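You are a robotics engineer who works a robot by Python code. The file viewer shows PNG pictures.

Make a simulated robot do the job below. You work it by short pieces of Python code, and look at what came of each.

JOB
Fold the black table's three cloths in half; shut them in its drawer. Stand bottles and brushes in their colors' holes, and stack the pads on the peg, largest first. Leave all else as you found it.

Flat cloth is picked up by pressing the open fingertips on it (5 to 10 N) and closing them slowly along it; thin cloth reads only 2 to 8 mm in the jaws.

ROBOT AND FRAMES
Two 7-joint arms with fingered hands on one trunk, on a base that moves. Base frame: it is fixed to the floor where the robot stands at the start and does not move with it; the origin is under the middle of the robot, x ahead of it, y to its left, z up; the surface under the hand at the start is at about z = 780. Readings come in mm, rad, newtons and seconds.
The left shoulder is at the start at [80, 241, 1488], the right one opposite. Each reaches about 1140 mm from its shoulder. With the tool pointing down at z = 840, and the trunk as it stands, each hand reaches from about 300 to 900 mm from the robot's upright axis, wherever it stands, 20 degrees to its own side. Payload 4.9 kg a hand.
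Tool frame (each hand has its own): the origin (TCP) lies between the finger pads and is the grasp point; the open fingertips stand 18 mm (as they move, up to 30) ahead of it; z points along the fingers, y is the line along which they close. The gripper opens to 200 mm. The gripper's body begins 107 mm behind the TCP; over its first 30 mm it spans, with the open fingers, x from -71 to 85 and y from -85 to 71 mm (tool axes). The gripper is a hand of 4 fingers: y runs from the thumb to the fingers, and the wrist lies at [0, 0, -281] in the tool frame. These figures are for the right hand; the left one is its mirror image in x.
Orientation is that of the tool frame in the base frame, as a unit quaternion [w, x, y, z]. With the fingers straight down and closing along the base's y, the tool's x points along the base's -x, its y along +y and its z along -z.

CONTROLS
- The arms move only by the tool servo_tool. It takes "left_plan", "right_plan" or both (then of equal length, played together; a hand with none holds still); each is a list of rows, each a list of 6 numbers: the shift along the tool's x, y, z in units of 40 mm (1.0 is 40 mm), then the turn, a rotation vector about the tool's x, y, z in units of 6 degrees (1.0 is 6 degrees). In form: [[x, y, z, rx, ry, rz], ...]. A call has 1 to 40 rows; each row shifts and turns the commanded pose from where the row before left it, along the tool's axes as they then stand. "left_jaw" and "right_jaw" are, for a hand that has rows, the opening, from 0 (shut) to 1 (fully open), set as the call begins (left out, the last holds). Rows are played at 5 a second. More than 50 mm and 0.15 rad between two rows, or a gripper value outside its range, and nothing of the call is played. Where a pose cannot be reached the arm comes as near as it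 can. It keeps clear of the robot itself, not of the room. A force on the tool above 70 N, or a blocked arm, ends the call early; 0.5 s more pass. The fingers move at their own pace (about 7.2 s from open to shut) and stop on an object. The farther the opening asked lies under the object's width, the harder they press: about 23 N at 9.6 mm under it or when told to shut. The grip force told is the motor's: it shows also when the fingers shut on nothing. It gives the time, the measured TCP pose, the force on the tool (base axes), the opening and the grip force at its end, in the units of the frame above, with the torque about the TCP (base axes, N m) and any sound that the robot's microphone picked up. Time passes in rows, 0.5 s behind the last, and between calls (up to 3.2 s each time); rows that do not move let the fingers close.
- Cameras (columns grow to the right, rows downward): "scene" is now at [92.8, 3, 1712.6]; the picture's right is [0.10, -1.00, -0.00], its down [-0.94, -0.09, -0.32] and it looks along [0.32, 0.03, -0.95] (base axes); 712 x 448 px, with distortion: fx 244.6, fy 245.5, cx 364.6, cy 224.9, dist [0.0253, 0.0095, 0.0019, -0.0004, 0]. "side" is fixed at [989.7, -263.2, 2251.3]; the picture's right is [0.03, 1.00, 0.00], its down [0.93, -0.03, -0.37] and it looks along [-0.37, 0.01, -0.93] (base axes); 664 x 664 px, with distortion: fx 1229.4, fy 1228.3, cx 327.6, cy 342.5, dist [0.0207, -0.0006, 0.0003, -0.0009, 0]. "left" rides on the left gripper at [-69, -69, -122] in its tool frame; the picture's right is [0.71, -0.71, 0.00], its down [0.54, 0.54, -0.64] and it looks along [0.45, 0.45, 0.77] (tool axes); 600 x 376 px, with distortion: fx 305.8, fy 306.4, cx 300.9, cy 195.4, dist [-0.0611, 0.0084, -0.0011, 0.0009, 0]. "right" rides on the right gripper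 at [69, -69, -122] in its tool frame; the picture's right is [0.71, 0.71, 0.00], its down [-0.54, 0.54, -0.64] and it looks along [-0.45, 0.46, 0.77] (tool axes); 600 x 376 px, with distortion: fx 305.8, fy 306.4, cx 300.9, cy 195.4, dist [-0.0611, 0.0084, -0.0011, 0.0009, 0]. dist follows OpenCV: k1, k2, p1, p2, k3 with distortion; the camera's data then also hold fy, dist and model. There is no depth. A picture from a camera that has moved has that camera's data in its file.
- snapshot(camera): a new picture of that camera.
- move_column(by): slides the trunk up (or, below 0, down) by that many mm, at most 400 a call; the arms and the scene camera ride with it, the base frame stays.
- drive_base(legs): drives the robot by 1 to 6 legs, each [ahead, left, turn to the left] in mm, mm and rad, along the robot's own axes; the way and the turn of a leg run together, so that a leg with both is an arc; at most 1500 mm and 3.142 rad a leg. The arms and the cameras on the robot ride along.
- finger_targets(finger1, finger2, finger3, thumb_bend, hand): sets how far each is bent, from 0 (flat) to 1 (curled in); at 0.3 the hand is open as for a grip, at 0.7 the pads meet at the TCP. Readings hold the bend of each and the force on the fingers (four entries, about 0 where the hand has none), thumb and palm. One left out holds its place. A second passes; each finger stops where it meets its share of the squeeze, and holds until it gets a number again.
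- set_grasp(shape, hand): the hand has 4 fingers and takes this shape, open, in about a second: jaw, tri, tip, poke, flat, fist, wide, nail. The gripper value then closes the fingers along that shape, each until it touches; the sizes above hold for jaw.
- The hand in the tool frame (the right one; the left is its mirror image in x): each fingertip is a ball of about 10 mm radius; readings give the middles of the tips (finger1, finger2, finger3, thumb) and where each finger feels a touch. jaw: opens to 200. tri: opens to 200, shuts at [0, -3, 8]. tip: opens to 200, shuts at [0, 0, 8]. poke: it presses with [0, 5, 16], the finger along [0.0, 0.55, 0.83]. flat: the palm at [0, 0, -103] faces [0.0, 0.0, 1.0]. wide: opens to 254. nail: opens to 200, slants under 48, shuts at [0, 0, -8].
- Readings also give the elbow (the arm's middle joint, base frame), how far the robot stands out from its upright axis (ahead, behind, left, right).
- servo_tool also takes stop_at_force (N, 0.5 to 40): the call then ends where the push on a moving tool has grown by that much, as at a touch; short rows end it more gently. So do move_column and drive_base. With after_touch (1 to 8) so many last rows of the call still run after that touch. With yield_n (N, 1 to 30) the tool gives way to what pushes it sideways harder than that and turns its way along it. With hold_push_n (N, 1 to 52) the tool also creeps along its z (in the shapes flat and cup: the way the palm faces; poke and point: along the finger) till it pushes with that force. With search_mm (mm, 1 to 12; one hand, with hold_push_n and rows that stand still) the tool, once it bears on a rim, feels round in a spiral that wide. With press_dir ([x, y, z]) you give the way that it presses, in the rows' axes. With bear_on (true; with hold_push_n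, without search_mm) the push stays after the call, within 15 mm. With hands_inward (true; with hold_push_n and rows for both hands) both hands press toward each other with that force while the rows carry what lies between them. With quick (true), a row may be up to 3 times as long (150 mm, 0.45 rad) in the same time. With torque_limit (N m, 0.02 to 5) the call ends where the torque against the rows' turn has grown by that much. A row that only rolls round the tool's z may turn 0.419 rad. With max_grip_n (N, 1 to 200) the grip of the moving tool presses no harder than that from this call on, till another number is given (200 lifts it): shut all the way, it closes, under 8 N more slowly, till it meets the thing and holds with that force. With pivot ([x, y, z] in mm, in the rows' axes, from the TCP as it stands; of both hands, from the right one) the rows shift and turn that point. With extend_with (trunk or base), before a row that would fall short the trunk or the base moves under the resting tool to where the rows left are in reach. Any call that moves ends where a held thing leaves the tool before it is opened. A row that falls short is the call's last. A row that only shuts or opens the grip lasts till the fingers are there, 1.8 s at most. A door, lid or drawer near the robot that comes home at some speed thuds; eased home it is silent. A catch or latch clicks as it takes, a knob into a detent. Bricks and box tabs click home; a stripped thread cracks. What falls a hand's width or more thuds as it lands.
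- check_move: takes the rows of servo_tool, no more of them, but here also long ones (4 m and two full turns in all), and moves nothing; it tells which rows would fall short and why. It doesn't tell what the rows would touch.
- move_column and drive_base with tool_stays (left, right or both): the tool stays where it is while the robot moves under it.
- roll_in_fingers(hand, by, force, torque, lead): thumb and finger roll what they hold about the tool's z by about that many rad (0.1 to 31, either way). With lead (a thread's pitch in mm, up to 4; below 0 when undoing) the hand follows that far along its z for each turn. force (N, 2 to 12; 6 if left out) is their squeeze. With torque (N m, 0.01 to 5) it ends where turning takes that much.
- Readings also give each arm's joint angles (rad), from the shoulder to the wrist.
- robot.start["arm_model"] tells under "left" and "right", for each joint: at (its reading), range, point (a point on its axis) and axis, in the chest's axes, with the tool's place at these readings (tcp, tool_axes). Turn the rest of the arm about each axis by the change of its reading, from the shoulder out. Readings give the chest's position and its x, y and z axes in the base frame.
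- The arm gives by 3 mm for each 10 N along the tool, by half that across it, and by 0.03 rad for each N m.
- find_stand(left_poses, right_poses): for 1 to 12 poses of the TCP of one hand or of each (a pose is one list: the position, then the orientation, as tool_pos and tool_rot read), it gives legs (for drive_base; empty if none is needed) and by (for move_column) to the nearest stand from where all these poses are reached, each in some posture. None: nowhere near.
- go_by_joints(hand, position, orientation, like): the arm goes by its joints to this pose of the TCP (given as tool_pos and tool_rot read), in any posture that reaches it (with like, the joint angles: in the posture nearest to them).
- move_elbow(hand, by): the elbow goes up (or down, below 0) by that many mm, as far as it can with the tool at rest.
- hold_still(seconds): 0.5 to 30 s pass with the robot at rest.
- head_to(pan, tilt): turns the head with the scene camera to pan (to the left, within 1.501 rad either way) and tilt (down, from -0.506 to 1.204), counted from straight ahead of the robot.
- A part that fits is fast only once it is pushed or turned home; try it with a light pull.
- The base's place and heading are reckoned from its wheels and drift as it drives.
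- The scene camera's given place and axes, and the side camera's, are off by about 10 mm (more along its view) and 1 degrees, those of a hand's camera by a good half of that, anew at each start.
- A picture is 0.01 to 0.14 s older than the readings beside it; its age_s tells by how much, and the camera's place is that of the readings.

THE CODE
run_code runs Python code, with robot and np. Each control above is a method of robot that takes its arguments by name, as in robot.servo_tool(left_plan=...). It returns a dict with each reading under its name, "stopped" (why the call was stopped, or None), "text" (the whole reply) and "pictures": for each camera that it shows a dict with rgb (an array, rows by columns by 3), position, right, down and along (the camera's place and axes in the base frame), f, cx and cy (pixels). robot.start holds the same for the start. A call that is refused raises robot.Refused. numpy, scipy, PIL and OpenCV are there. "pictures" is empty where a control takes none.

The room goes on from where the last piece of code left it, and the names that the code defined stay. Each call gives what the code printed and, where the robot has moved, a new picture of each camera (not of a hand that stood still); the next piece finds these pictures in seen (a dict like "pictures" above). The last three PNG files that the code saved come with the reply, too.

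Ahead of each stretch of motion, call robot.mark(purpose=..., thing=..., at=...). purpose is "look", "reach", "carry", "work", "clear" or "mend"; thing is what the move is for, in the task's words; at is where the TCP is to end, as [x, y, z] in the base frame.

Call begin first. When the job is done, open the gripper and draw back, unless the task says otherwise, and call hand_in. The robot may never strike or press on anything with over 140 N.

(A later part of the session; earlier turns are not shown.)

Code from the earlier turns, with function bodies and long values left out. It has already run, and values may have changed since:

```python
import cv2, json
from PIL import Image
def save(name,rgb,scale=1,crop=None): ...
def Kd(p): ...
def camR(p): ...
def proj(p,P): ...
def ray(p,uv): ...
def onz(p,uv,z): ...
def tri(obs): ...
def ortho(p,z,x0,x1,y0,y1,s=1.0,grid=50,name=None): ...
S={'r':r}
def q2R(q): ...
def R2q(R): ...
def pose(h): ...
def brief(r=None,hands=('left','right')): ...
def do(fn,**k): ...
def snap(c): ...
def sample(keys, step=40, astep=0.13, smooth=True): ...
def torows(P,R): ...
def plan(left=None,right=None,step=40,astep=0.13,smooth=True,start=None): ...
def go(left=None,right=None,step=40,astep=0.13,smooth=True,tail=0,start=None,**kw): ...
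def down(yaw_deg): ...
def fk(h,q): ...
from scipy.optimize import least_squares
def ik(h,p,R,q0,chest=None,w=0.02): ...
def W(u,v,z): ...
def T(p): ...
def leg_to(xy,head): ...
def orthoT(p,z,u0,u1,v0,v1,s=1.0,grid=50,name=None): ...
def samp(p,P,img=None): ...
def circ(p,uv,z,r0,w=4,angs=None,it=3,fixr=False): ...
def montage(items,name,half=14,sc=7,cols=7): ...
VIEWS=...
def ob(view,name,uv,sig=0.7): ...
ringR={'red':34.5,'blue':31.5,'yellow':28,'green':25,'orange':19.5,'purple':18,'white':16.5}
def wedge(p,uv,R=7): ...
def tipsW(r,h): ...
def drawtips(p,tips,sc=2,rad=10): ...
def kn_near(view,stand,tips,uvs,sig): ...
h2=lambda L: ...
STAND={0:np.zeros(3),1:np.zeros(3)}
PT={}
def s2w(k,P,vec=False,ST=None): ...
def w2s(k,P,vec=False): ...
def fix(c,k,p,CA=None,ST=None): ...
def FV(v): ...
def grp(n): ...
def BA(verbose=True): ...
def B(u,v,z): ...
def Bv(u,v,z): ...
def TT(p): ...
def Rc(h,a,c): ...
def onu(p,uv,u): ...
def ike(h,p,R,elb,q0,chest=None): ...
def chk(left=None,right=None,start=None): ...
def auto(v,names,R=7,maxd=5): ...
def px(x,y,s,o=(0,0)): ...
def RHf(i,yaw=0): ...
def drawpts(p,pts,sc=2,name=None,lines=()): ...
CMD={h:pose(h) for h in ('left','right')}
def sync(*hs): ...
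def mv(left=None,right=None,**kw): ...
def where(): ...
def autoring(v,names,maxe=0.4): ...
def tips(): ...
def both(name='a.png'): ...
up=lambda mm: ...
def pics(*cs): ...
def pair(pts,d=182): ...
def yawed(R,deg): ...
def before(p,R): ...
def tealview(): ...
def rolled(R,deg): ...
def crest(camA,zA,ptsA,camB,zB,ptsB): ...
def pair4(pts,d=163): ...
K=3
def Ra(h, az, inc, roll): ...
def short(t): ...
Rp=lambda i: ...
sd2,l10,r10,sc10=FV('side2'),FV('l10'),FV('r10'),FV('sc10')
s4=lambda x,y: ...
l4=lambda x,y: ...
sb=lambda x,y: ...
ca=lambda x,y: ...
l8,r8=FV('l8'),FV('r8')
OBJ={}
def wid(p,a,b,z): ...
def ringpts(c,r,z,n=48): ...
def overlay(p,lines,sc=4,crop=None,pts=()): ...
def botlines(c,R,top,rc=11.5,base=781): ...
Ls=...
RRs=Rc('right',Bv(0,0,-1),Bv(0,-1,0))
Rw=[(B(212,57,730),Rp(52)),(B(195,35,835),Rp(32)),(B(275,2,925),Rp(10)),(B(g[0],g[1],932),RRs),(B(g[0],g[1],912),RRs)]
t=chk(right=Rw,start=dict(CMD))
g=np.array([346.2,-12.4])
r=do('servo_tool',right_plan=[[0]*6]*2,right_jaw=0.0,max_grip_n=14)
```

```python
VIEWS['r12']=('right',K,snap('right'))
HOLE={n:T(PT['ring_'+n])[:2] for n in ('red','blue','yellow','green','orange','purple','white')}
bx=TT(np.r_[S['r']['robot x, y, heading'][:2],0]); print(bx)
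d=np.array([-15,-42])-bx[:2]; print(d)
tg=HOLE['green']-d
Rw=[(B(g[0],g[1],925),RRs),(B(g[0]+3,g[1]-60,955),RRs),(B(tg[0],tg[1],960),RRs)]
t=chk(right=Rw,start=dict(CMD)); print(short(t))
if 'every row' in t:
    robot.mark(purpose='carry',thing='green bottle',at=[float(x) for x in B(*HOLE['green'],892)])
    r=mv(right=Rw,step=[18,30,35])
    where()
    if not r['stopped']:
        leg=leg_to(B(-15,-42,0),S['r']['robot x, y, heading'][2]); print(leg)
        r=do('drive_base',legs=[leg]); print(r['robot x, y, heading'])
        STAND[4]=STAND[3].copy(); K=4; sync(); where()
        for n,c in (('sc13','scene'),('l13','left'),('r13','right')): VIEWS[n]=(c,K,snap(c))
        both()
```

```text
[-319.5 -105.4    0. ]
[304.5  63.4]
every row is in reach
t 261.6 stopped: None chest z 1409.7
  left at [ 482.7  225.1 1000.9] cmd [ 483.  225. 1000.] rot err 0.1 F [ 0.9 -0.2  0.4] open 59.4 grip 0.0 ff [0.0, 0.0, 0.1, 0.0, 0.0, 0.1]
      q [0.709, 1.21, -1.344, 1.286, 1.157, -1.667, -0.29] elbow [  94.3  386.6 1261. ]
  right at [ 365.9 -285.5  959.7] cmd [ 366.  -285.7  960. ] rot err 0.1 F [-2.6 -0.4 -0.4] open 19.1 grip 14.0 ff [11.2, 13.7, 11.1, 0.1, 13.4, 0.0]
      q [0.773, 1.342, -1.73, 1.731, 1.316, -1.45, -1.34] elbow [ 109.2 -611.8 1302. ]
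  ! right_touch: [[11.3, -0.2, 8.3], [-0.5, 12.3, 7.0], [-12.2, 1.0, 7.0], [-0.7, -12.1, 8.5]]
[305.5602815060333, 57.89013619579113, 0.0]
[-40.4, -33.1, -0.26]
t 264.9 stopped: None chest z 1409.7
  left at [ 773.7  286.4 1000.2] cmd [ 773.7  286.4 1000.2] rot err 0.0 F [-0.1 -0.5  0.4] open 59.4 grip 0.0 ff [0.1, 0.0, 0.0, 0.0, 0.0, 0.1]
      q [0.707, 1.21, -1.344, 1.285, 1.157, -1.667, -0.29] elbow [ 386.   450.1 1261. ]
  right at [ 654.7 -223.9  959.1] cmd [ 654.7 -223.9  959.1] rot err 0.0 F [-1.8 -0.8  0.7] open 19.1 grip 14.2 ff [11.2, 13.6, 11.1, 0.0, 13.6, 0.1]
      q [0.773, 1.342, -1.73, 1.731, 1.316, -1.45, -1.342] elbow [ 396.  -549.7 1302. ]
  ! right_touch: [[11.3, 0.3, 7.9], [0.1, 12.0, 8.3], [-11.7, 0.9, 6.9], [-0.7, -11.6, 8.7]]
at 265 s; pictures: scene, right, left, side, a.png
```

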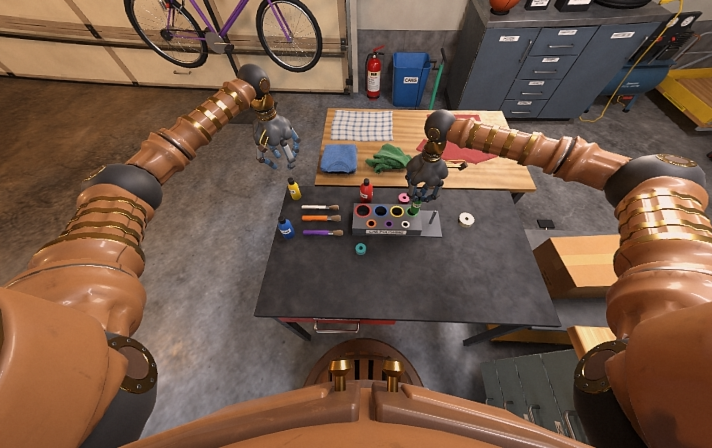

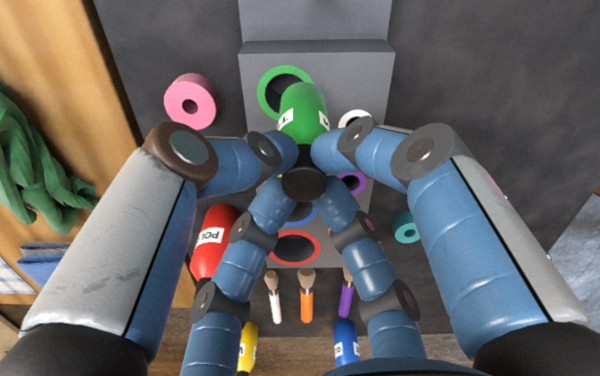

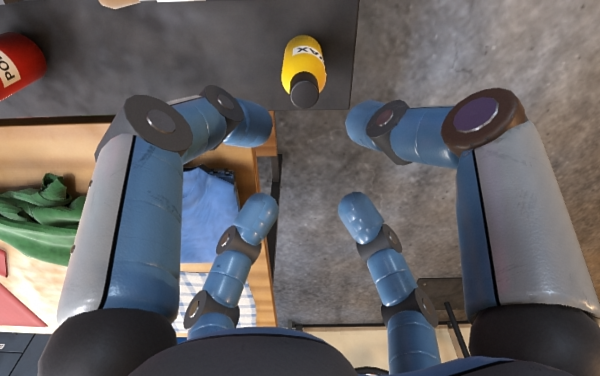

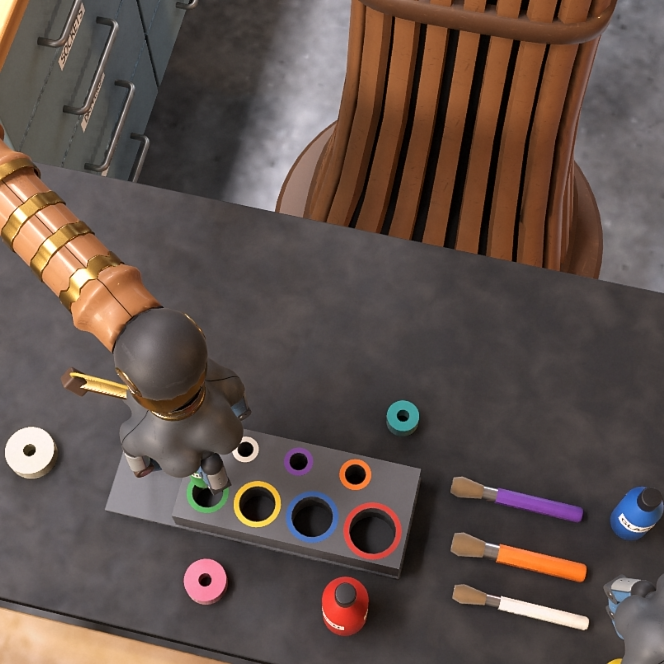

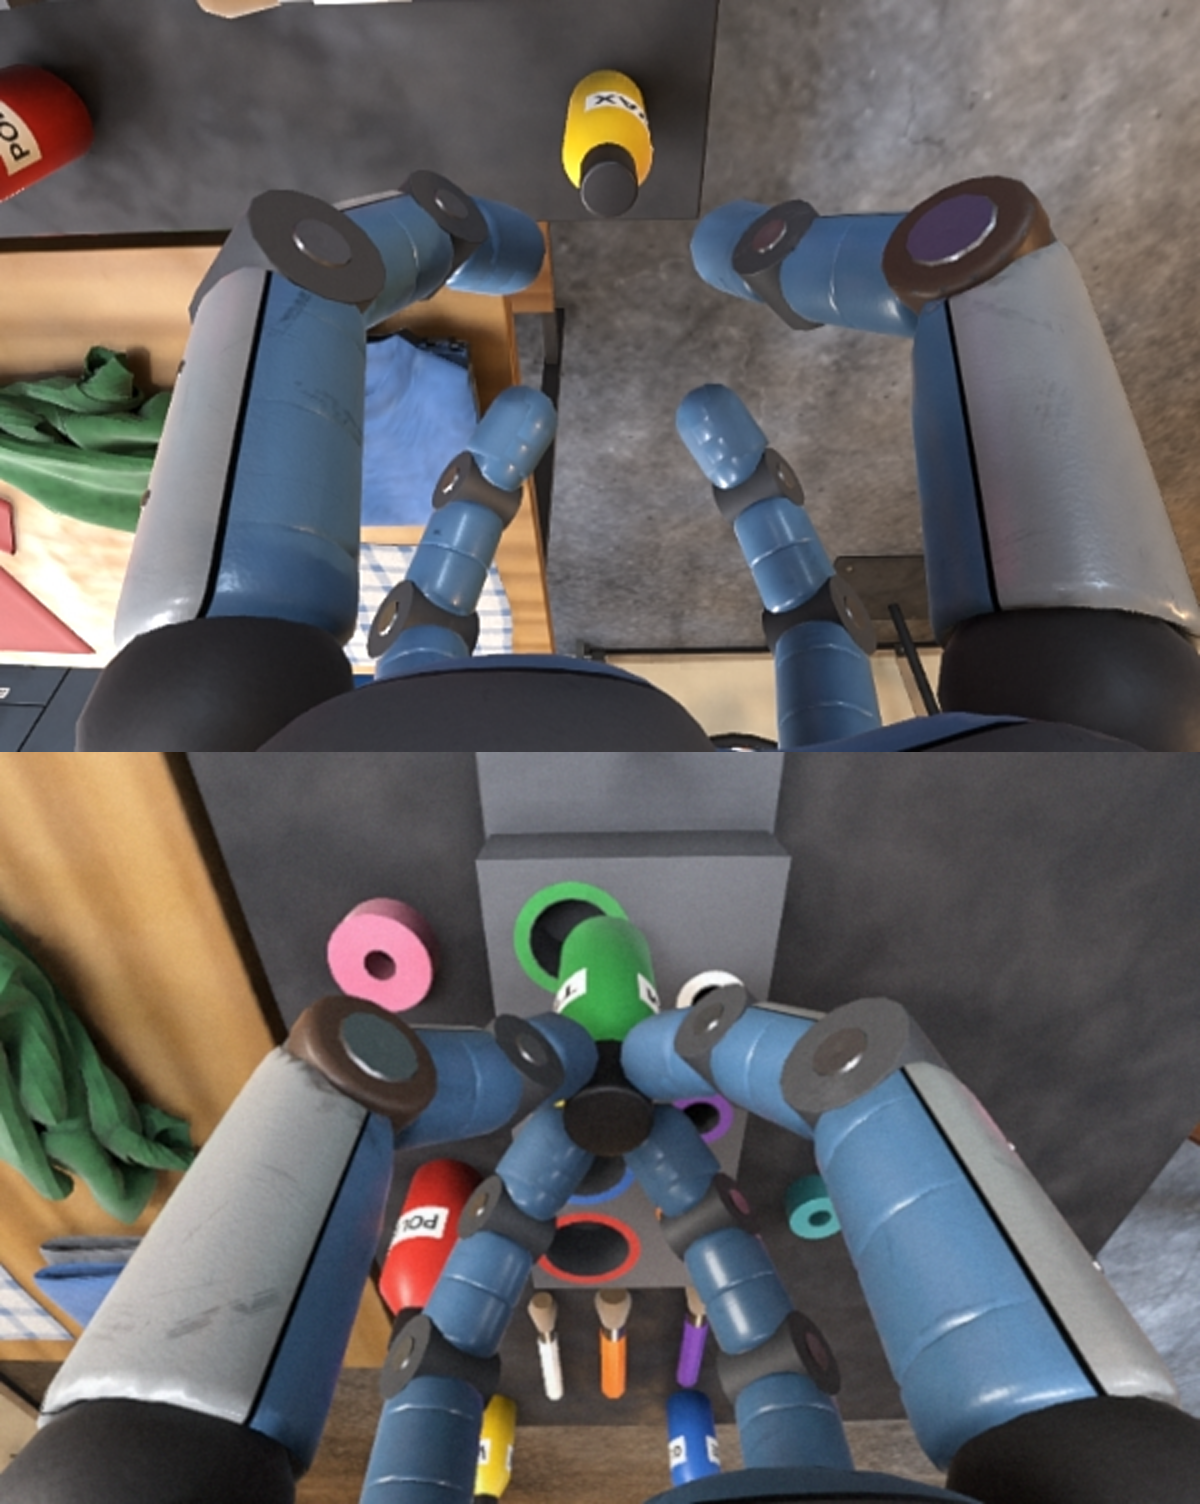

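```python
print(ringR)
from scipy.ndimage import map_coordinates
def cfit(p,c,z,r,w=3.0,n=90,sign=0,chan=None,arc=None,iters=3,fixr=False):
    """robust circle (table coords, height z) from colour edges; returns centre, radius, rms, share of inliers"""
    im=cv2.GaussianBlur(p['rgb'].astype(np.float32),(0,0),0.6); c=np.array(c[:2],float)
    if chan is not None: im=(im@np.array(chan,np.float32))[...,None]
    A=np.linspace(0,2*np.pi,n,endpoint=False) if arc is None else np.radians(np.linspace(*arc,n))
    for it in range(iters):
        ds=np.linspace(-w,w,41); pts=[]; gs=[]
        for a in A:
            e=np.array([np.cos(a),np.sin(a)]); Pw=np.array([W(*(c+(r+d)*e),z) for d in ds]); uv=proj(p,Pw)
            if not np.isfinite(uv).all(): continue
            V=np.stack([map_coordinates(im[...,k],[uv[:,1],uv[:,0]],order=3,mode='nearest',prefilter=False) for k in range(im.shape[2])],1)
            G=np.gradient(V,axis=0); g=np.linalg.norm(G,axis=1) if not sign else sign*G.sum(1)
            i=g.argmax()
            if i in (0,len(ds)-1) or g[i]<=0: continue
            den=g[i-1]-2*g[i]+g[i+1]; o=0.5*(g[i-1]-g[i+1])/den if den<0 else 0
            pts.append(c+(r+ds[i]+o*(ds[1]-ds[0]))*e); gs.append(g[i])
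        pts=np.array(pts); gs=np.array(gs); k=gs>0.35*np.percentile(gs,80); pts=pts[k]
        f=lambda x:np.linalg.norm(pts-x[:2],axis=1)-(r if fixr else x[2])
        s=least_squares(f,np.r_[c,r],loss='cauchy',f_scale=0.3); c=s.x[:2]
        if not fixr: r=s.x[2]
        e=f(s.x); inl=np.abs(e)<0.8; w=max(2.0,w*0.7)
    return c,round(float(r),2),round(float(np.sqrt((e[inl]**2).mean())),2),round(inl.sum()/n,2)
r2=lambda x,y:px(x,y-752,2)
ob('side2','padtop_pink',sb(820,1319),0.4); ob('side2','padtop_teal',sb(1612,662),0.4); ob('side2','padtop_white',sb(118,801),0.4)
ob('sc10','padtop_pink',ca(960,257),0.5); ob('sc10','padtop_teal',ca(644,557),0.5); ob('sc10','padtop_white',ca(1386,386),0.5)
ob('r8','padtop_pink',px(286,468,2),0.7); ob('l8','padtop_teal',px(952,183,2),0.7)
ob('r13','padtop_pink',r2(380,964),0.6); ob('r13','padtop_teal',r2(819,1218),0.8)
ob('side2','rk_nr',sb(800,675),0.5); ob('side2','rk_fr',sb(689,1064),0.5); ob('r13','rk_nr',r2(791,856),0.7); ob('r13','rk_fr',r2(476,859),0.7)
BA(False); print(STAND[4])
for v in ('side2','sc13','r13'):
    for n in HOLE:
        try: print(v,n,HOLE[n].round(1),cfit(FV(v),HOLE[n],830.6,ringR[n]-6.3,3))
        except Exception as e: print(v,n,'fail')
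```

```text
{'red': 34.5, 'blue': 31.5, 'yellow': 28, 'green': 25, 'orange': 19.5, 'purple': 18, 'white': 16.5}
[ 2.3 -1.2 -5.5]
side2 red [670.4 -21.1] (array([670.3, -20.8]), 27.26, 0.12, np.float64(1.0))
side2 blue [670.4 -94.1] (array([670.4, -94. ]), 24.29, 0.12, np.float64(1.0))
side2 yellow [ 670.4 -160.9] (array([ 670.4, -161.2]), 21.41, 0.1, np.float64(1.0))
side2 green [ 670.5 -222.3] (array([ 670.5, -222.3]), 18.29, 0.11, np.float64(1.0))
side2 orange [608.4 -56.1] (array([608.2, -56. ]), 12.34, 0.09, np.float64(1.0))
side2 purple [ 608.4 -126.1] (array([ 608.3, -126.2]), 10.71, 0.09, np.float64(1.0))
side2 white [ 608.5 -192. ] (array([ 608.3, -192.3]), 9.36, 0.1, np.float64(1.0))
sc13 red [670.4 -21.1] (array([669.4, -20.4]), 26.29, 0.34, np.float64(0.94))
sc13 blue [670.4 -94.1] (array([669.5, -93.4]), 23.39, 0.2, np.float64(1.0))
sc13 yellow [ 670.4 -160.9] (array([ 669.7, -160.6]), 20.24, 0.29, np.float64(0.84))
sc13 green [ 670.5 -222.3] (array([ 669.9, -222.3]), 18.41, 0.27, np.float64(0.63))
sc13 orange [608.4 -56.1] (array([607.3, -55.4]), 10.94, 0.29, np.float64(1.0))
sc13 purple [ 608.4 -126.1] (array([ 607.2, -125.6]), 9.53, 0.23, np.float64(1.0))
sc13 white [ 608.5 -192. ] (array([ 607.1, -191.4]), 7.49, 0.36, np.float64(1.0))
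r13 red [670.4 -21.1] (array([670.2, -21.1]), 26.93, 0.17, np.float64(0.84))
r13 blue [670.4 -94.1] (array([670.2, -93.5]), 23.59, 0.21, np.float64(0.37))
r13 yellow [ 670.4 -160.9] (array([ 672.4, -160.7]), 23.63, 0.47, np.float64(0.16))
r13 green [ 670.5 -222.3] (array([ 670.4, -221.9]), 18.35, 0.09, np.float64(0.59))
r13 orange [608.4 -56.1] (array([607.6, -55.9]), 12.9, 0.37, np.float64(0.22))
r13 purple [ 608.4 -126.1] (array([ 608.3, -126.2]), 10.6, 0.15, np.float64(0.66))
r13 white [ 608.5 -192. ] (array([ 608.3, -192.3]), 9.36, 0.21, np.float64(0.39))
at 265 s; pictures: none, as the robot has not moved
```

```python
CH=dict(green=(-0.5,1,-0.5),yellow=(0.5,0.5,-1),blue=(-0.7,-0.3,1),red=(1,-0.5,-0.5))
def foot(p,c,zb,R,col,az,half=75):
    return cfit(p,c,zb+3,R,w=3,n=50,sign=-1,chan=CH[col],arc=(az-half,az+half),fixr=True)
def body(p,c,z,R,col,az):
    # side silhouettes at height z: gives the offset across the view
    return [cfit(p,c,z,R,w=3,n=8,sign=-1,chan=CH[col],arc=(a-4,a+4),fixr=True)[0].round(1) for a in (az-80,az+80)]
print('before',foot(FV('r11'),g,780,17,'green',270))
print('gripped',foot(FV('r12'),g,780,17,'green',270))
pt=TT(pose('right')[0]); print(pt, T(pose('right')[1].apply([0,0,104])))
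print('now',foot(FV('r13'),pt,pt[2]-104.4,17,'green',270))
a_=FV('r12')['rgb'][70:210,260:350]; b_=FV('r13')['rgb'][70:210,260:350]
save('a.png',np.hstack([a_,b_]),6)
```

```text
before (array([346.6, -11.9]), 17.0, 0.11, np.float64(1.0))
gripped (array([347.5, -12. ]), 17.0, 0.15, np.float64(1.0))
[ 655.6 -226.1  959.1] [  -0.1    0.2 -104. ]
now (array([ 656.8, -226.1]), 17.0, 0.14, np.float64(0.78))
at 265 s; pictures: a.png
```

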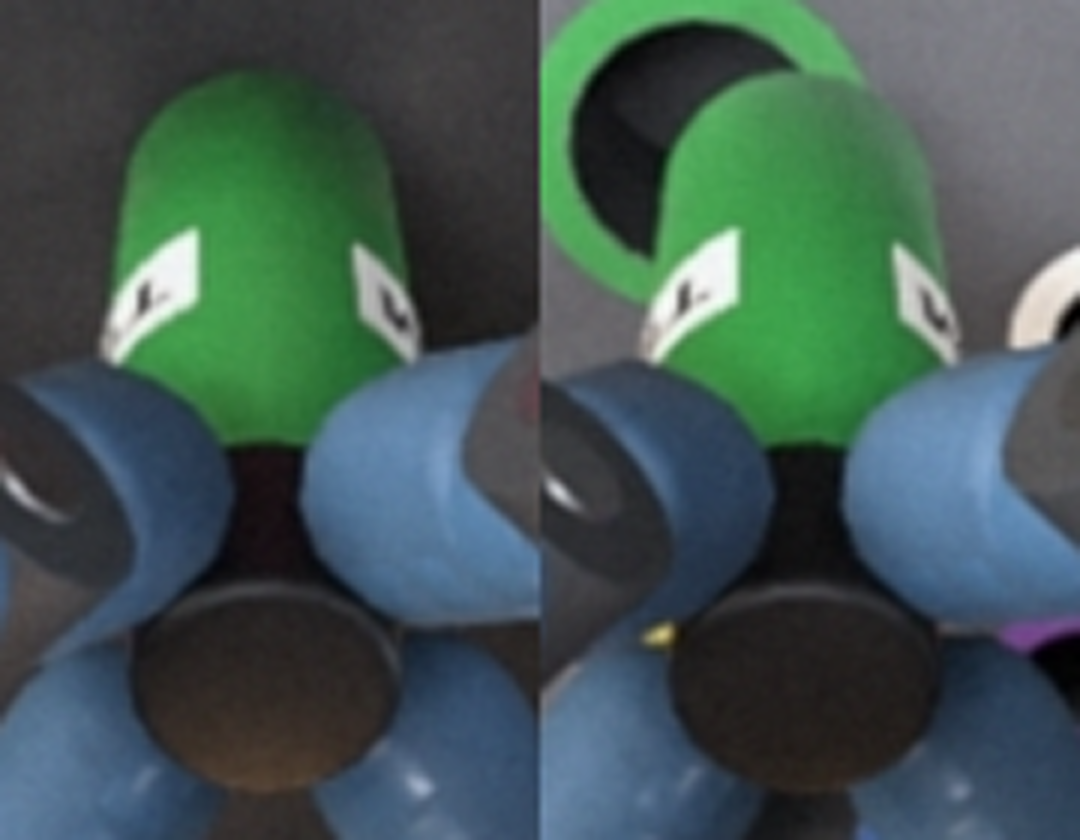

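```python
Rg=CMD['right'][1]
tg=np.array([669.2,-222.0])
r=mv(right=[(B(tg[0],tg[1],950),Rg),(B(tg[0],tg[1],940),Rg)],step=10,tail=1)
pt=TT(pose('right')[0]); rv,=pics('right')
print(pt,foot(rv,pt,pt[2]-104.4,17,'green',270),cfit(rv,HOLE['green'],830.6,25,3,sign=-1,chan=CH['green'],arc=(170,370)))
e=tg-pt[:2]; print('err',e)
if np.linalg.norm(e)<1.5:
    tg2=tg+0.5*e
    r=mv(right=[(B(tg2[0],tg2[1],936),Rg),(B(tg2[0],tg2[1],885),Rg)],step=5,smooth=False,stop_at_force=6)
    where()
```

```text
[ 668.9 -222.5  940.6] (array([ 670.2, -222.5]), 17.0, 0.13, np.float64(0.96)) (array([ 670.5, -222.2]), 24.97, 0.05, np.float64(1.0))
err [0.3 0.5]
t 269.0 stopped: stopped in row 12 (right hand): the force on the tool changed by as much as was asked; the commanded pose now lies on the row's line, as far along as the tool got chest z 1409.4
  left at [ 774.9  284.  1000.7] cmd [ 775.5  284.  1000.2] rot err 0.2 F [0.3 0.7 0.5] open 59.4 grip 0.1 ff [0.1, 0.1, 0.0, 0.1, 0.0, 0.1]
      q [0.707, 1.21, -1.344, 1.286, 1.157, -1.669, -0.29] elbow [ 388.   448.3 1260. ]
  right at [ 669.2 -221.6  891.9] cmd [ 669.2 -221.6  891.9] rot err 0.0 F [-0.6 -1.6  0.9] open 19.4 grip 13.9 ff [11.8, 14.8, 11.3, 0.1, 13.7, 0.0]
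      q [0.73, 1.267, -1.784, 1.611, 1.25, -1.377, -1.389] elbow [ 399.7 -529.9 1268. ]
  ! right_touch: [[10.7, 0.0, 9.3], [0.3, 11.7, 8.5], [-12.5, 0.5, 7.4], [-0.9, -11.2, 8.7]]
at 269 s; pictures: scene, right, side
```

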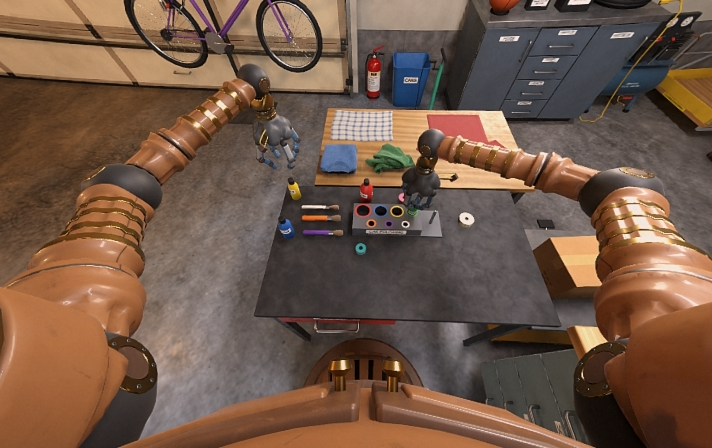

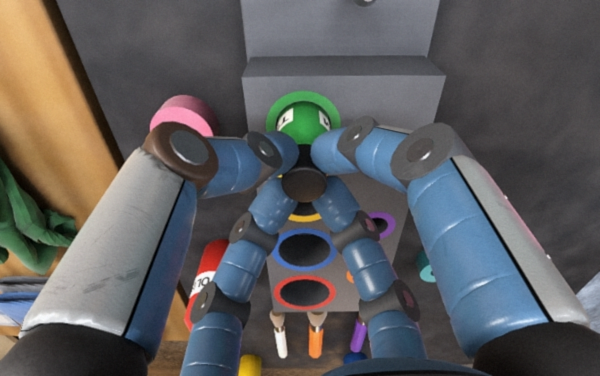

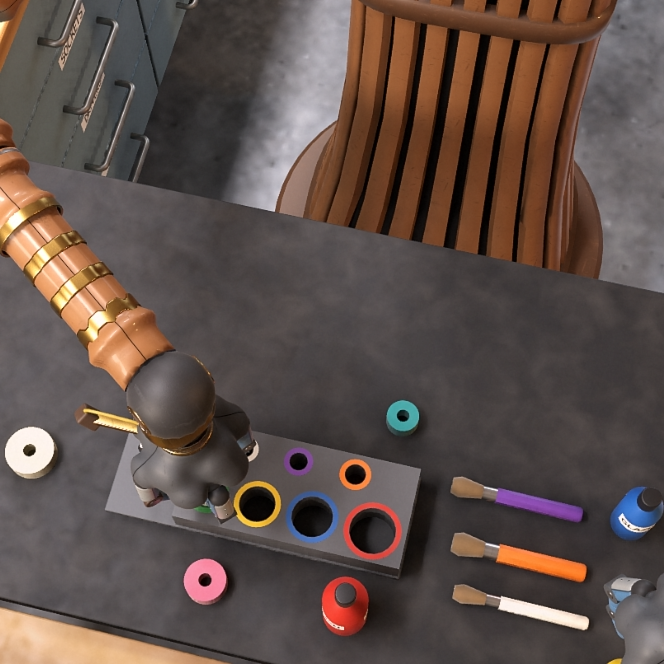

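```python
l13=FV('l13')
X,e=tri([(l13,px(609,188,2)),(FV('l10'),l4(658,940))]); print(T(X),e)
print('foot l13',foot(l13,(775.5,282),780,20,'yellow',180),'l10',foot(FV('l10'),(775.5,282),780,20,'yellow',180))
for z in (890,893,896,899): print(z,T(onz(l13,px(609,188,2),z)[0]))
print('red foot side',foot(FV('side2'),OBJ['red'],780,26,'red',0),'red l13',foot(l13,OBJ['red'],780,26,'red',120,50))
for z in (906,909,912): print(z,T(onz(FV('side2'),sb(1382,1371),z)[0]))
print('blue foot side',foot(FV('side2'),OBJ['blue'],780,23,'blue',-30),'sc',foot(FV('sc13'),OBJ['blue'],780,23,'blue',205))
for z in (896,899,902,905): print(z,T(onz(FV('side2'),s4(1406,467),z)[0]))
```

```text
[771.3 282.6 894.4] [0.4, 0.4]
foot l13 (array([772.4, 282.5]), 20.0, 0.09, np.float64(1.0)) l10 (array([774.5, 282.8]), 20.0, 0.26, np.float64(1.0))
890 [773. 283. 890.]
893 [771.8 282.9 893. ]
896 [770.5 282.9 896. ]
899 [769.3 282.9 899. ]
red foot side (array([763.7, -32.4]), 26.0, 0.23, np.float64(0.96)) red l13 (array([764.1, -33.4]), 26.0, 0.25, np.float64(1.0))
906 [762.3 -32.2 906. ]
909 [762.8 -32.  909. ]
912 [763.4 -31.9 912. ]
blue foot side (array([575.2, 278.8]), 23.0, 0.12, np.float64(1.0)) sc (array([578.4, 280.6]), 23.0, 0.44, np.float64(0.86))
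896 [574.3 279.4 896. ]
899 [575.3 278.8 899. ]
902 [576.3 278.3 902. ]
905 [577.2 277.7 905. ]
at 269 s; pictures: none, as the robot has not moved
```

```python
robot.mark(purpose='clear',thing='green bottle',at=[float(x) for x in B(669,-222,930)])
r=do('servo_tool',right_plan=[[0]*6]*2,right_jaw=0.24)
sync('right'); Rg=Rc('right',Bv(0,0,-1),Bv(0,-1,0))
rb=np.array([763.6,-32.5])
robot.mark(purpose='reach',thing='red bottle',at=[float(x) for x in B(rb[0],rb[1],909)])
Rw=[(B(669.2,-221.6,925),Rg),(B(700,-160,950),Rg),(B(rb[0],rb[1],952),Rg),(B(rb[0],rb[1],936),Rg)]
t=chk(right=Rw,start=dict(CMD)); print(short(t))
if 'every row' in t:
    r=mv(right=Rw,step=[18,35,35,12],tail=1); where()
    VIEWS['r14']=('right',K,snap('right')); rv=FV('r14')
    print(foot(rv,rb,780,26,'red',270))
    Image.fromarray(overlay(rv,botlines(rb,26.5,911,12),3,(100,0,500,376))).save('a.png')
```

```text
every row is in reach
t 273.6 stopped: None chest z 1409.5
  left at [ 774.8  284.9 1000.6] cmd [ 775.5  284.  1000.2] rot err 0.1 F [-0.2  0.7  0.5] open 59.4 grip 0.0 ff [0.1, 0.1, 0.1, 0.0, 0.0, 0.1]
      q [0.709, 1.21, -1.344, 1.29, 1.157, -1.669, -0.288] elbow [ 387.  448. 1260.]
  right at [763.2 -32.5 935.9] cmd [763.6 -32.5 936. ] rot err 0.1 F [-0.2  0.   0.4] open 47.3 grip 0.1 ff [0.0, 0.1, 0.0, 0.0, 0.0, 0.0]
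      q [0.241, 1.307, -1.613, 1.138, 1.342, -1.419, -1.421] elbow [ 482.6 -337.9 1291. ]
(array([763.4, -31.9]), 26.0, 0.1, np.float64(1.0))
at 274 s; pictures: scene, right, side, a.png
```

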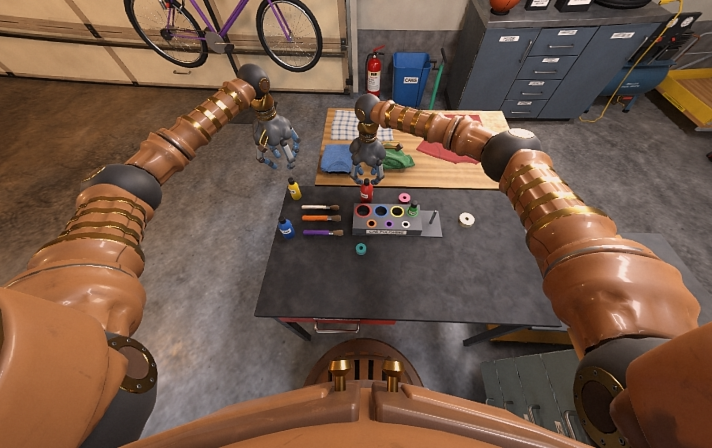

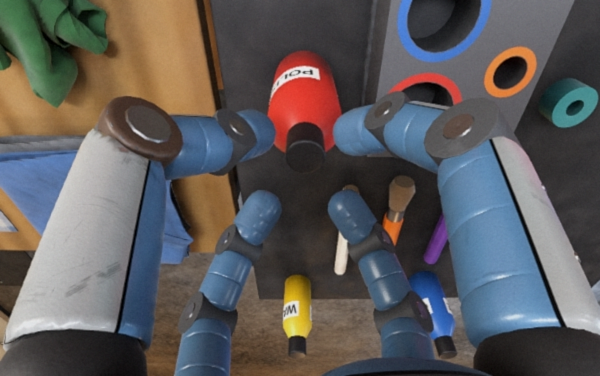

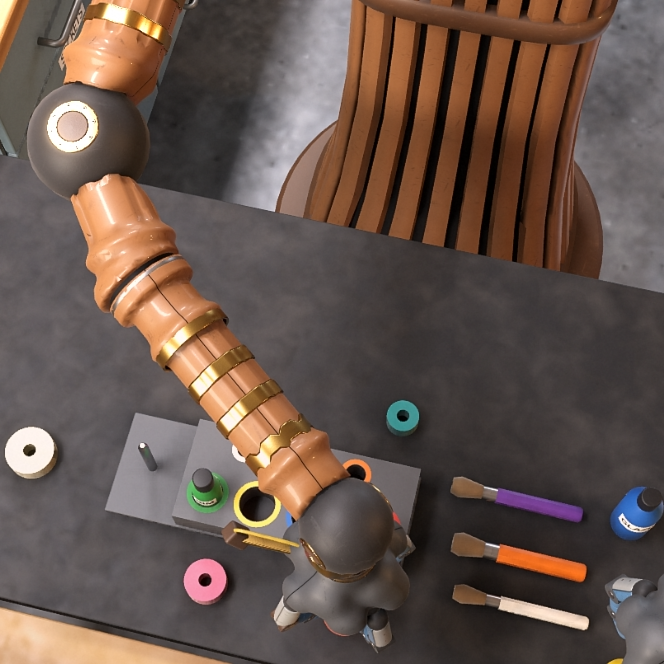

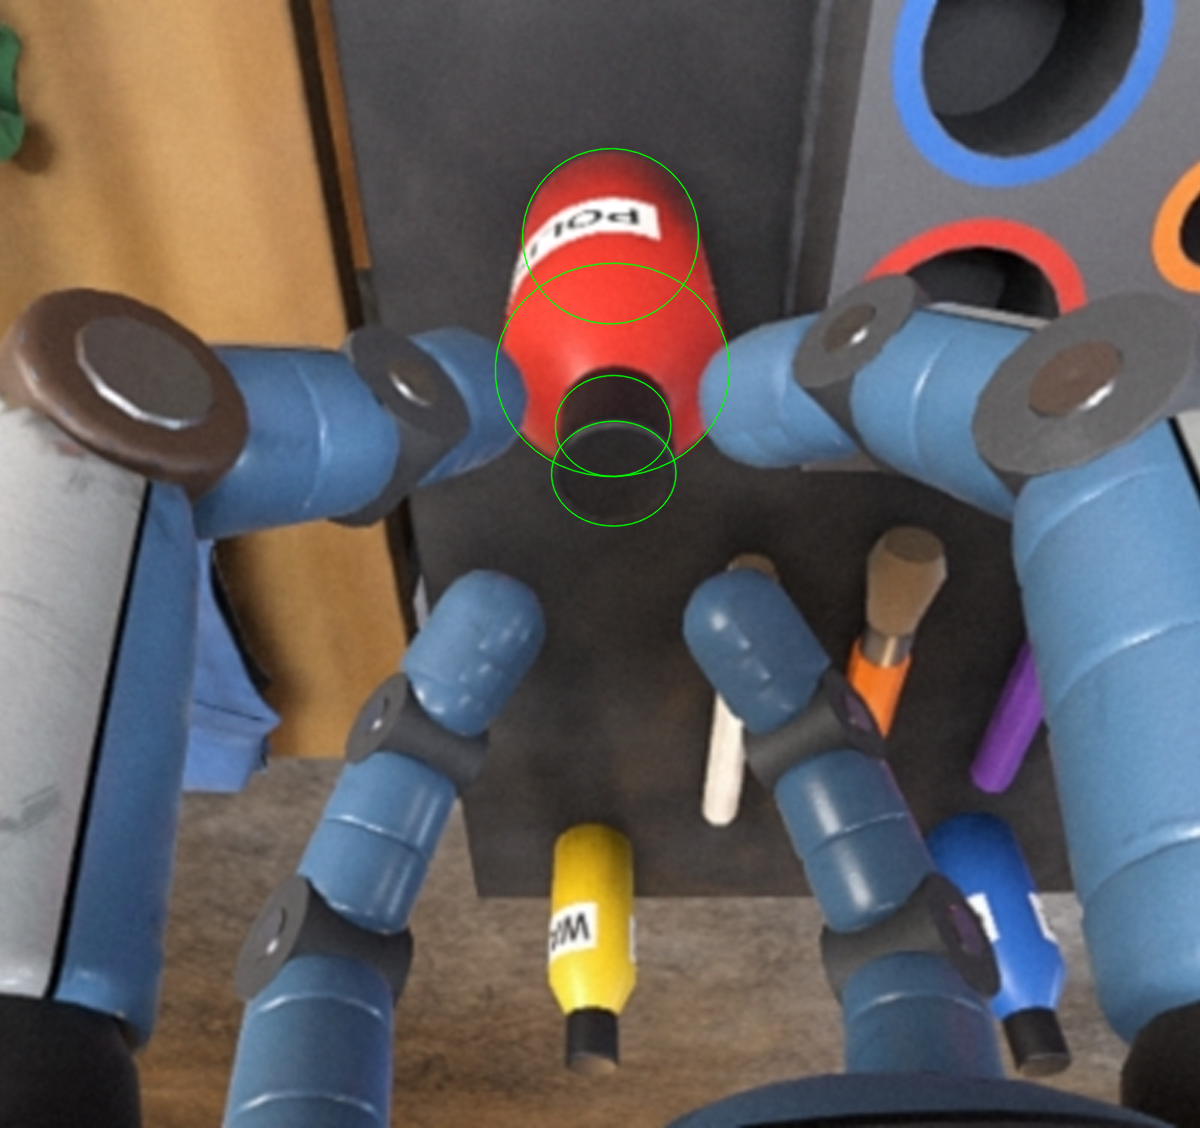

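```python
def gripcap(h,c,z,R,n=16):
    mv(**{h:[(B(c[0],c[1],z),R)]},step=12,**{h+'_jaw':0.18})
    r=do('servo_tool',**{h+'_plan':[[0]*6]*2,h+'_jaw':0.0},max_grip_n=n)
    print('grip',TT(pose(h)[0]),r[h+'_opening'],r[h+'_finger forces'],r[h+'_fingertips'])
    return TT(pose(h)[0])[2]-780
def footnow(h,L,Rb,col,az):
    pt=TT(pose(h)[0]); v,=pics(h)
    f=foot(v,pt,pt[2]-L,Rb,col,az)
    print('tcp',pt,'foot',f,'off',f[0]-pt[:2])
    return pt,f,v
rb=np.array([763.3,-32.4])
Lb=gripcap('right',rb,908,Rg)
pt,f0,v=footnow('right',Lb,26,'red',270)
if min(np.array(S['r']['right_finger forces'])[[0,1,2,4]])>5:
    hz=HOLE['red']
    robot.mark(purpose='carry',thing='red bottle',at=[float(x) for x in B(hz[0],hz[1],787.5+Lb)])
    r=mv(right=[(B(rb[0],rb[1],830.6+Lb+4),Rg),(B(rb[0]-25,rb[1]+3,830.6+Lb+22),Rg),(B(hz[0]+8,hz[1],830.6+Lb+20),Rg),(B(hz[0],hz[1],830.6+Lb+7),Rg)],step=[22,20,22,10],tail=1)
    where()
    pt,f,v=footnow('right',Lb,26,'red',270)
    print('ring',cfit(v,hz,830.6,34,3,sign=-1,chan=CH['red'],arc=(180,360)))
    save('a.png',v['rgb'],5,(200,0,400,200))
```

```text
grip [763.2 -32.8 907.7] 19.1 [9.8, 10.8, 9.1, 0.0, 11.0, 0.1] [[18.3, 0.6, 7.4], [0.6, 20.3, 8.2], [-19.1, -0.2, 6.5], [0.6, -17.0, 7.5]]
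tcp [763.2 -32.8 907.7] foot (array([763.7, -31.9]), 26.0, 0.09, np.float64(0.88)) off [0.6 1. ]
t 278.9 stopped: None chest z 1409.0
  left at [ 774.9  285.  1000.6] cmd [ 775.5  284.  1000.2] rot err 0.1 F [-0.1  0.7  0.4] open 59.4 grip 0.0 ff [0.0, 0.0, 0.1, 0.1, 0.0, 0.0]
      q [0.709, 1.21, -1.344, 1.288, 1.157, -1.669, -0.288] elbow [ 387.  448. 1260.]
  right at [670.4 -21.2 965.4] cmd [670.4 -21.1 965.3] rot err 0.1 F [-1.3 -3.2  0.9] open 19.4 grip 16.4 ff [13.7, 14.8, 12.8, 0.0, 15.0, 0.1]
      q [0.358, 1.326, -1.651, 1.515, 1.326, -1.477, -1.164] elbow [ 474.9 -388.8 1298. ]
  ! right_touch: [[10.9, 0.1, 8.1], [-0.6, 13.9, 8.1], [-11.8, 0.4, 6.6], [-0.4, -10.2, 6.0]]
tcp [670.4 -21.2 965.4] foot (array([671.7, -19.6]), 26.0, 0.18, np.float64(0.96)) off [1.3 1.6]
ring (array([670.2, -21. ]), 34.03, 0.04, np.float64(1.0))
at 279 s; pictures: scene, right, side, a.png
```

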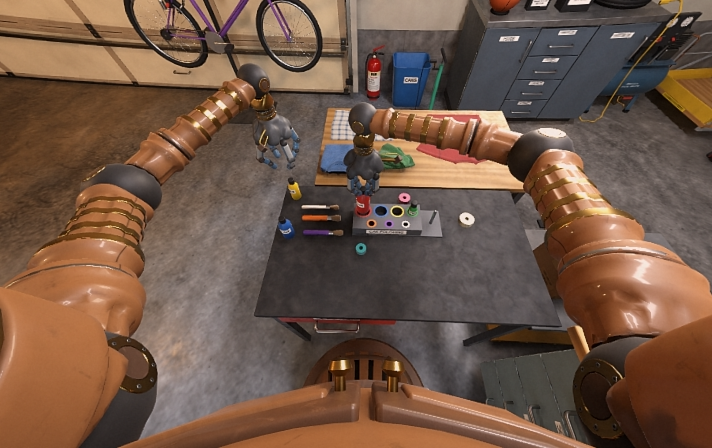

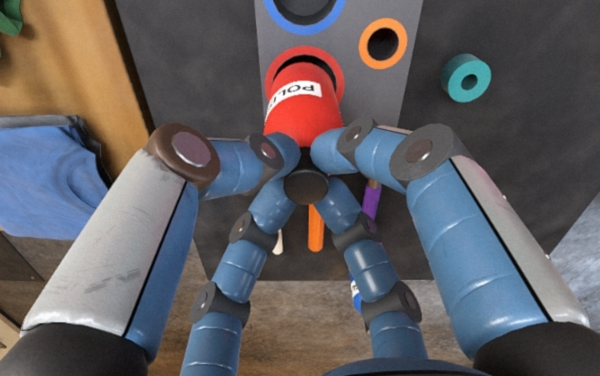

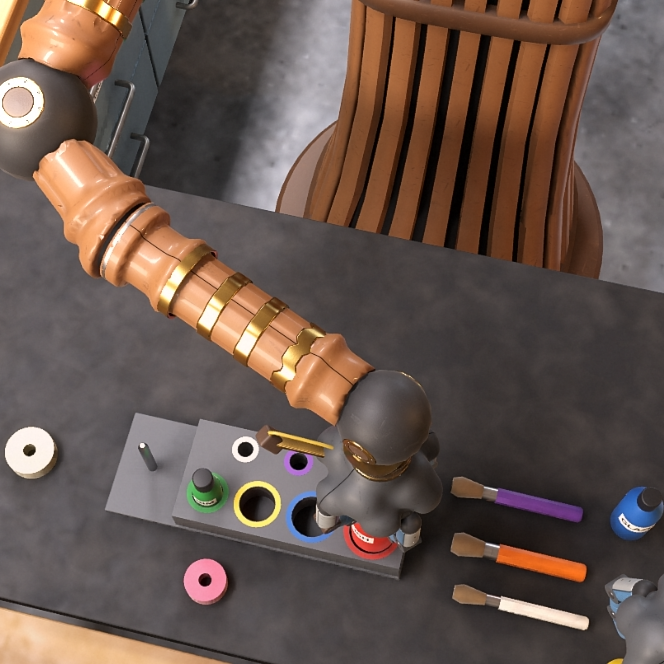

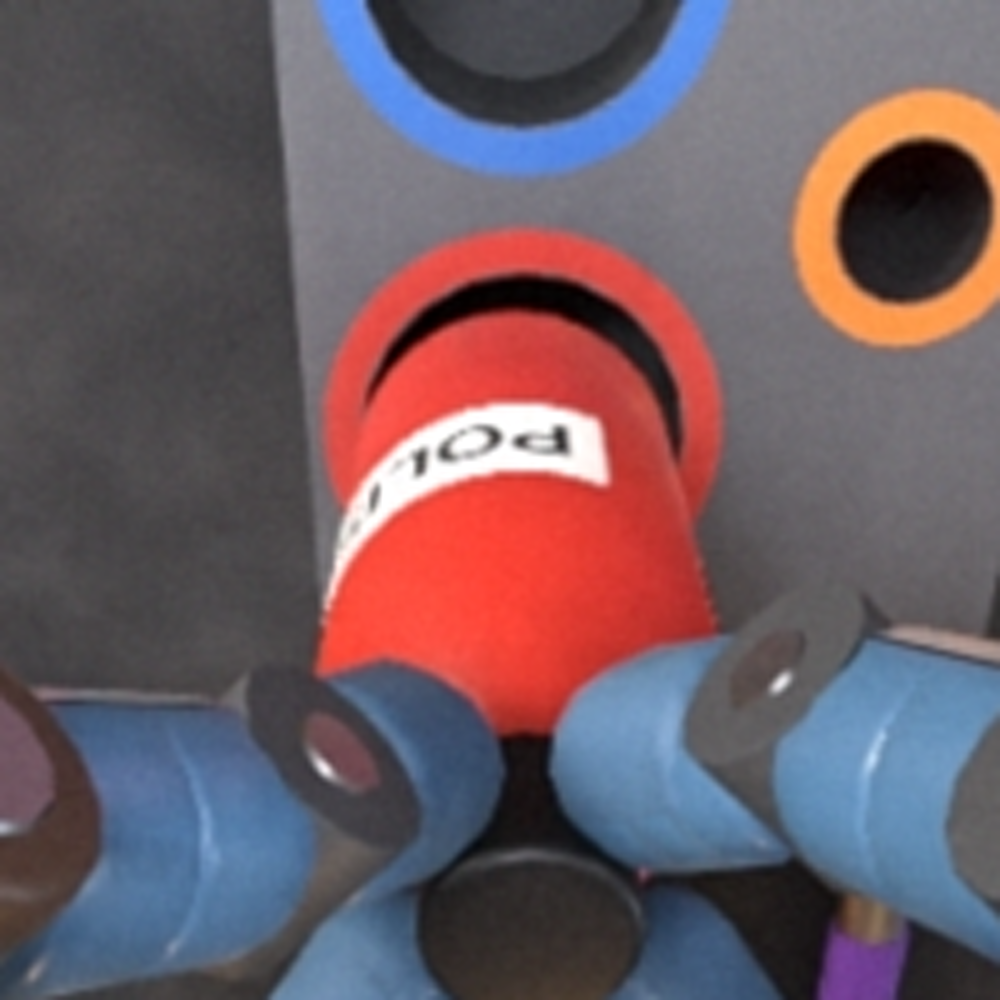

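```python
def insert(h,d,z0,z1,force=6):
    c=TT(CMD[h][0]); R=CMD[h][1]
    r=mv(**{h:[(B(c[0]+d[0],c[1]+d[1],z0),R),(B(c[0]+d[0],c[1]+d[1],z1),R)]},step=[2.5,5],smooth=False,stop_at_force=force)
    pt=TT(pose(h)[0]); print('ended',pt,'F',T(r[h+'_ft_force']),'stopped',bool(r['stopped']),r[h+'_finger forces'],[l for l in r['text'].split('\n') if 'heard' in l])
    return pt
pt=insert('right',(-1.5,-1.0),830.6+Lb+4,787.5+Lb-6)
print('foot z',pt[2]-Lb)
```

```text
ended [669.1 -22.1 915.6] F [-2.5  0.   2.6] stopped True [15.3, 15.6, 14.0, 0.0, 15.9, 0.0] []
foot z 787.9
at 282 s; pictures: scene, right, side
```

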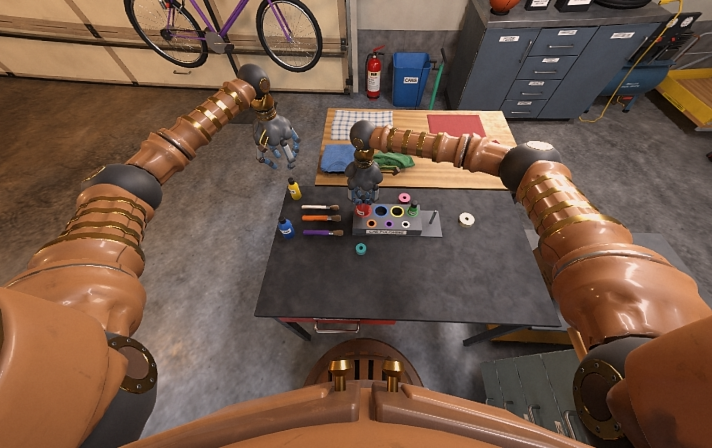

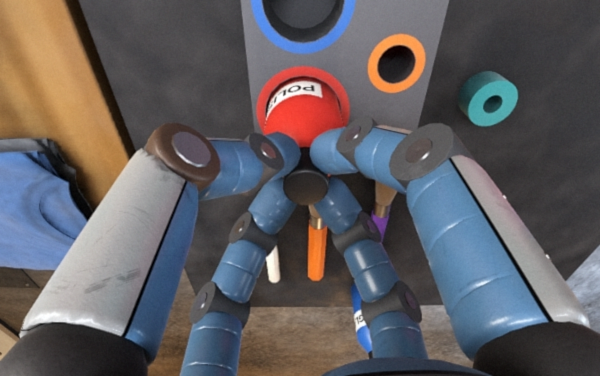

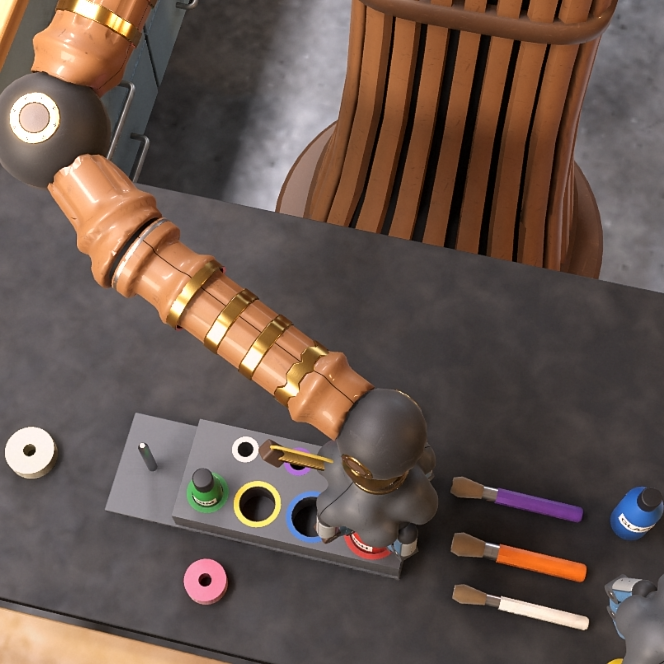

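```python
robot.mark(purpose='clear',thing='red bottle',at=[float(x) for x in B(663,-455,900)])
r=do('servo_tool',right_plan=[[0]*6]*2,right_jaw=0.24)
sync('right'); Rl=Rc('left',Bv(0,0,-1),Bv(-1,0,0))
yb=np.array([772.2,282.6])
Rw=[(B(669,-22,952),Rg),(B(666,-150,965),Rg),(B(663,-400,950),Rg),(B(662.8,-455.2,900),Rg)]
Lw=[(B(775,284,995),Rl),(B(773.5,283.3,975),Rl),(B(yb[0],yb[1],935),Rl),(B(yb[0],yb[1],920),Rl)]
t=chk(left=Lw,right=Rw,start=dict(CMD)); print(short(t))
if 'every row' in t:
    robot.mark(purpose='reach',thing='yellow bottle',at=[float(x) for x in B(yb[0],yb[1],891)])
    r=mv(left=Lw,right=Rw,step=[18,38,42,28],left_jaw=0.24,right_jaw=0.42,tail=1); where()
    VIEWS['l15']=('left',K,snap('left')); lv=FV('l15'); VIEWS['r15']=('right',K,snap('right'))
    print(foot(lv,yb,780,20,'yellow',180))
    Image.fromarray(overlay(lv,botlines(yb,20.5,893.5,12),3,(100,0,500,376))).save('a.png')
```

```text
every row is in reach
t 288.2 stopped: None chest z 1410.3
  left at [771.3 283.7 920.6] cmd [772.2 282.6 920. ] rot err 0.1 F [0.7 0.5 1.6] open 48.1 grip 0.1 ff [0.1, 0.0, 0.0, 0.0, 0.0, 0.0]
      q [0.698, 1.121, -1.386, 1.215, 1.086, -1.569, -0.33] elbow [ 378.4  434.2 1223. ]
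  right at [ 661.2 -454.7  899.4] cmd [ 662.8 -455.2  900. ] rot err 0.1 F [ 0.1 -0.8  1.6] open 84.1 grip 0.0 ff [0.1, 0.0, 0.0, 0.0, 0.1, 0.0]
      q [1.079, 1.304, -1.796, 1.574, 1.293, -1.349, -1.785] elbow [ 296.8 -638.2 1284. ]
(array([772.7, 282.7]), 20.0, 0.07, np.float64(1.0))
at 288 s; pictures: scene, right, left, side, a.png
```

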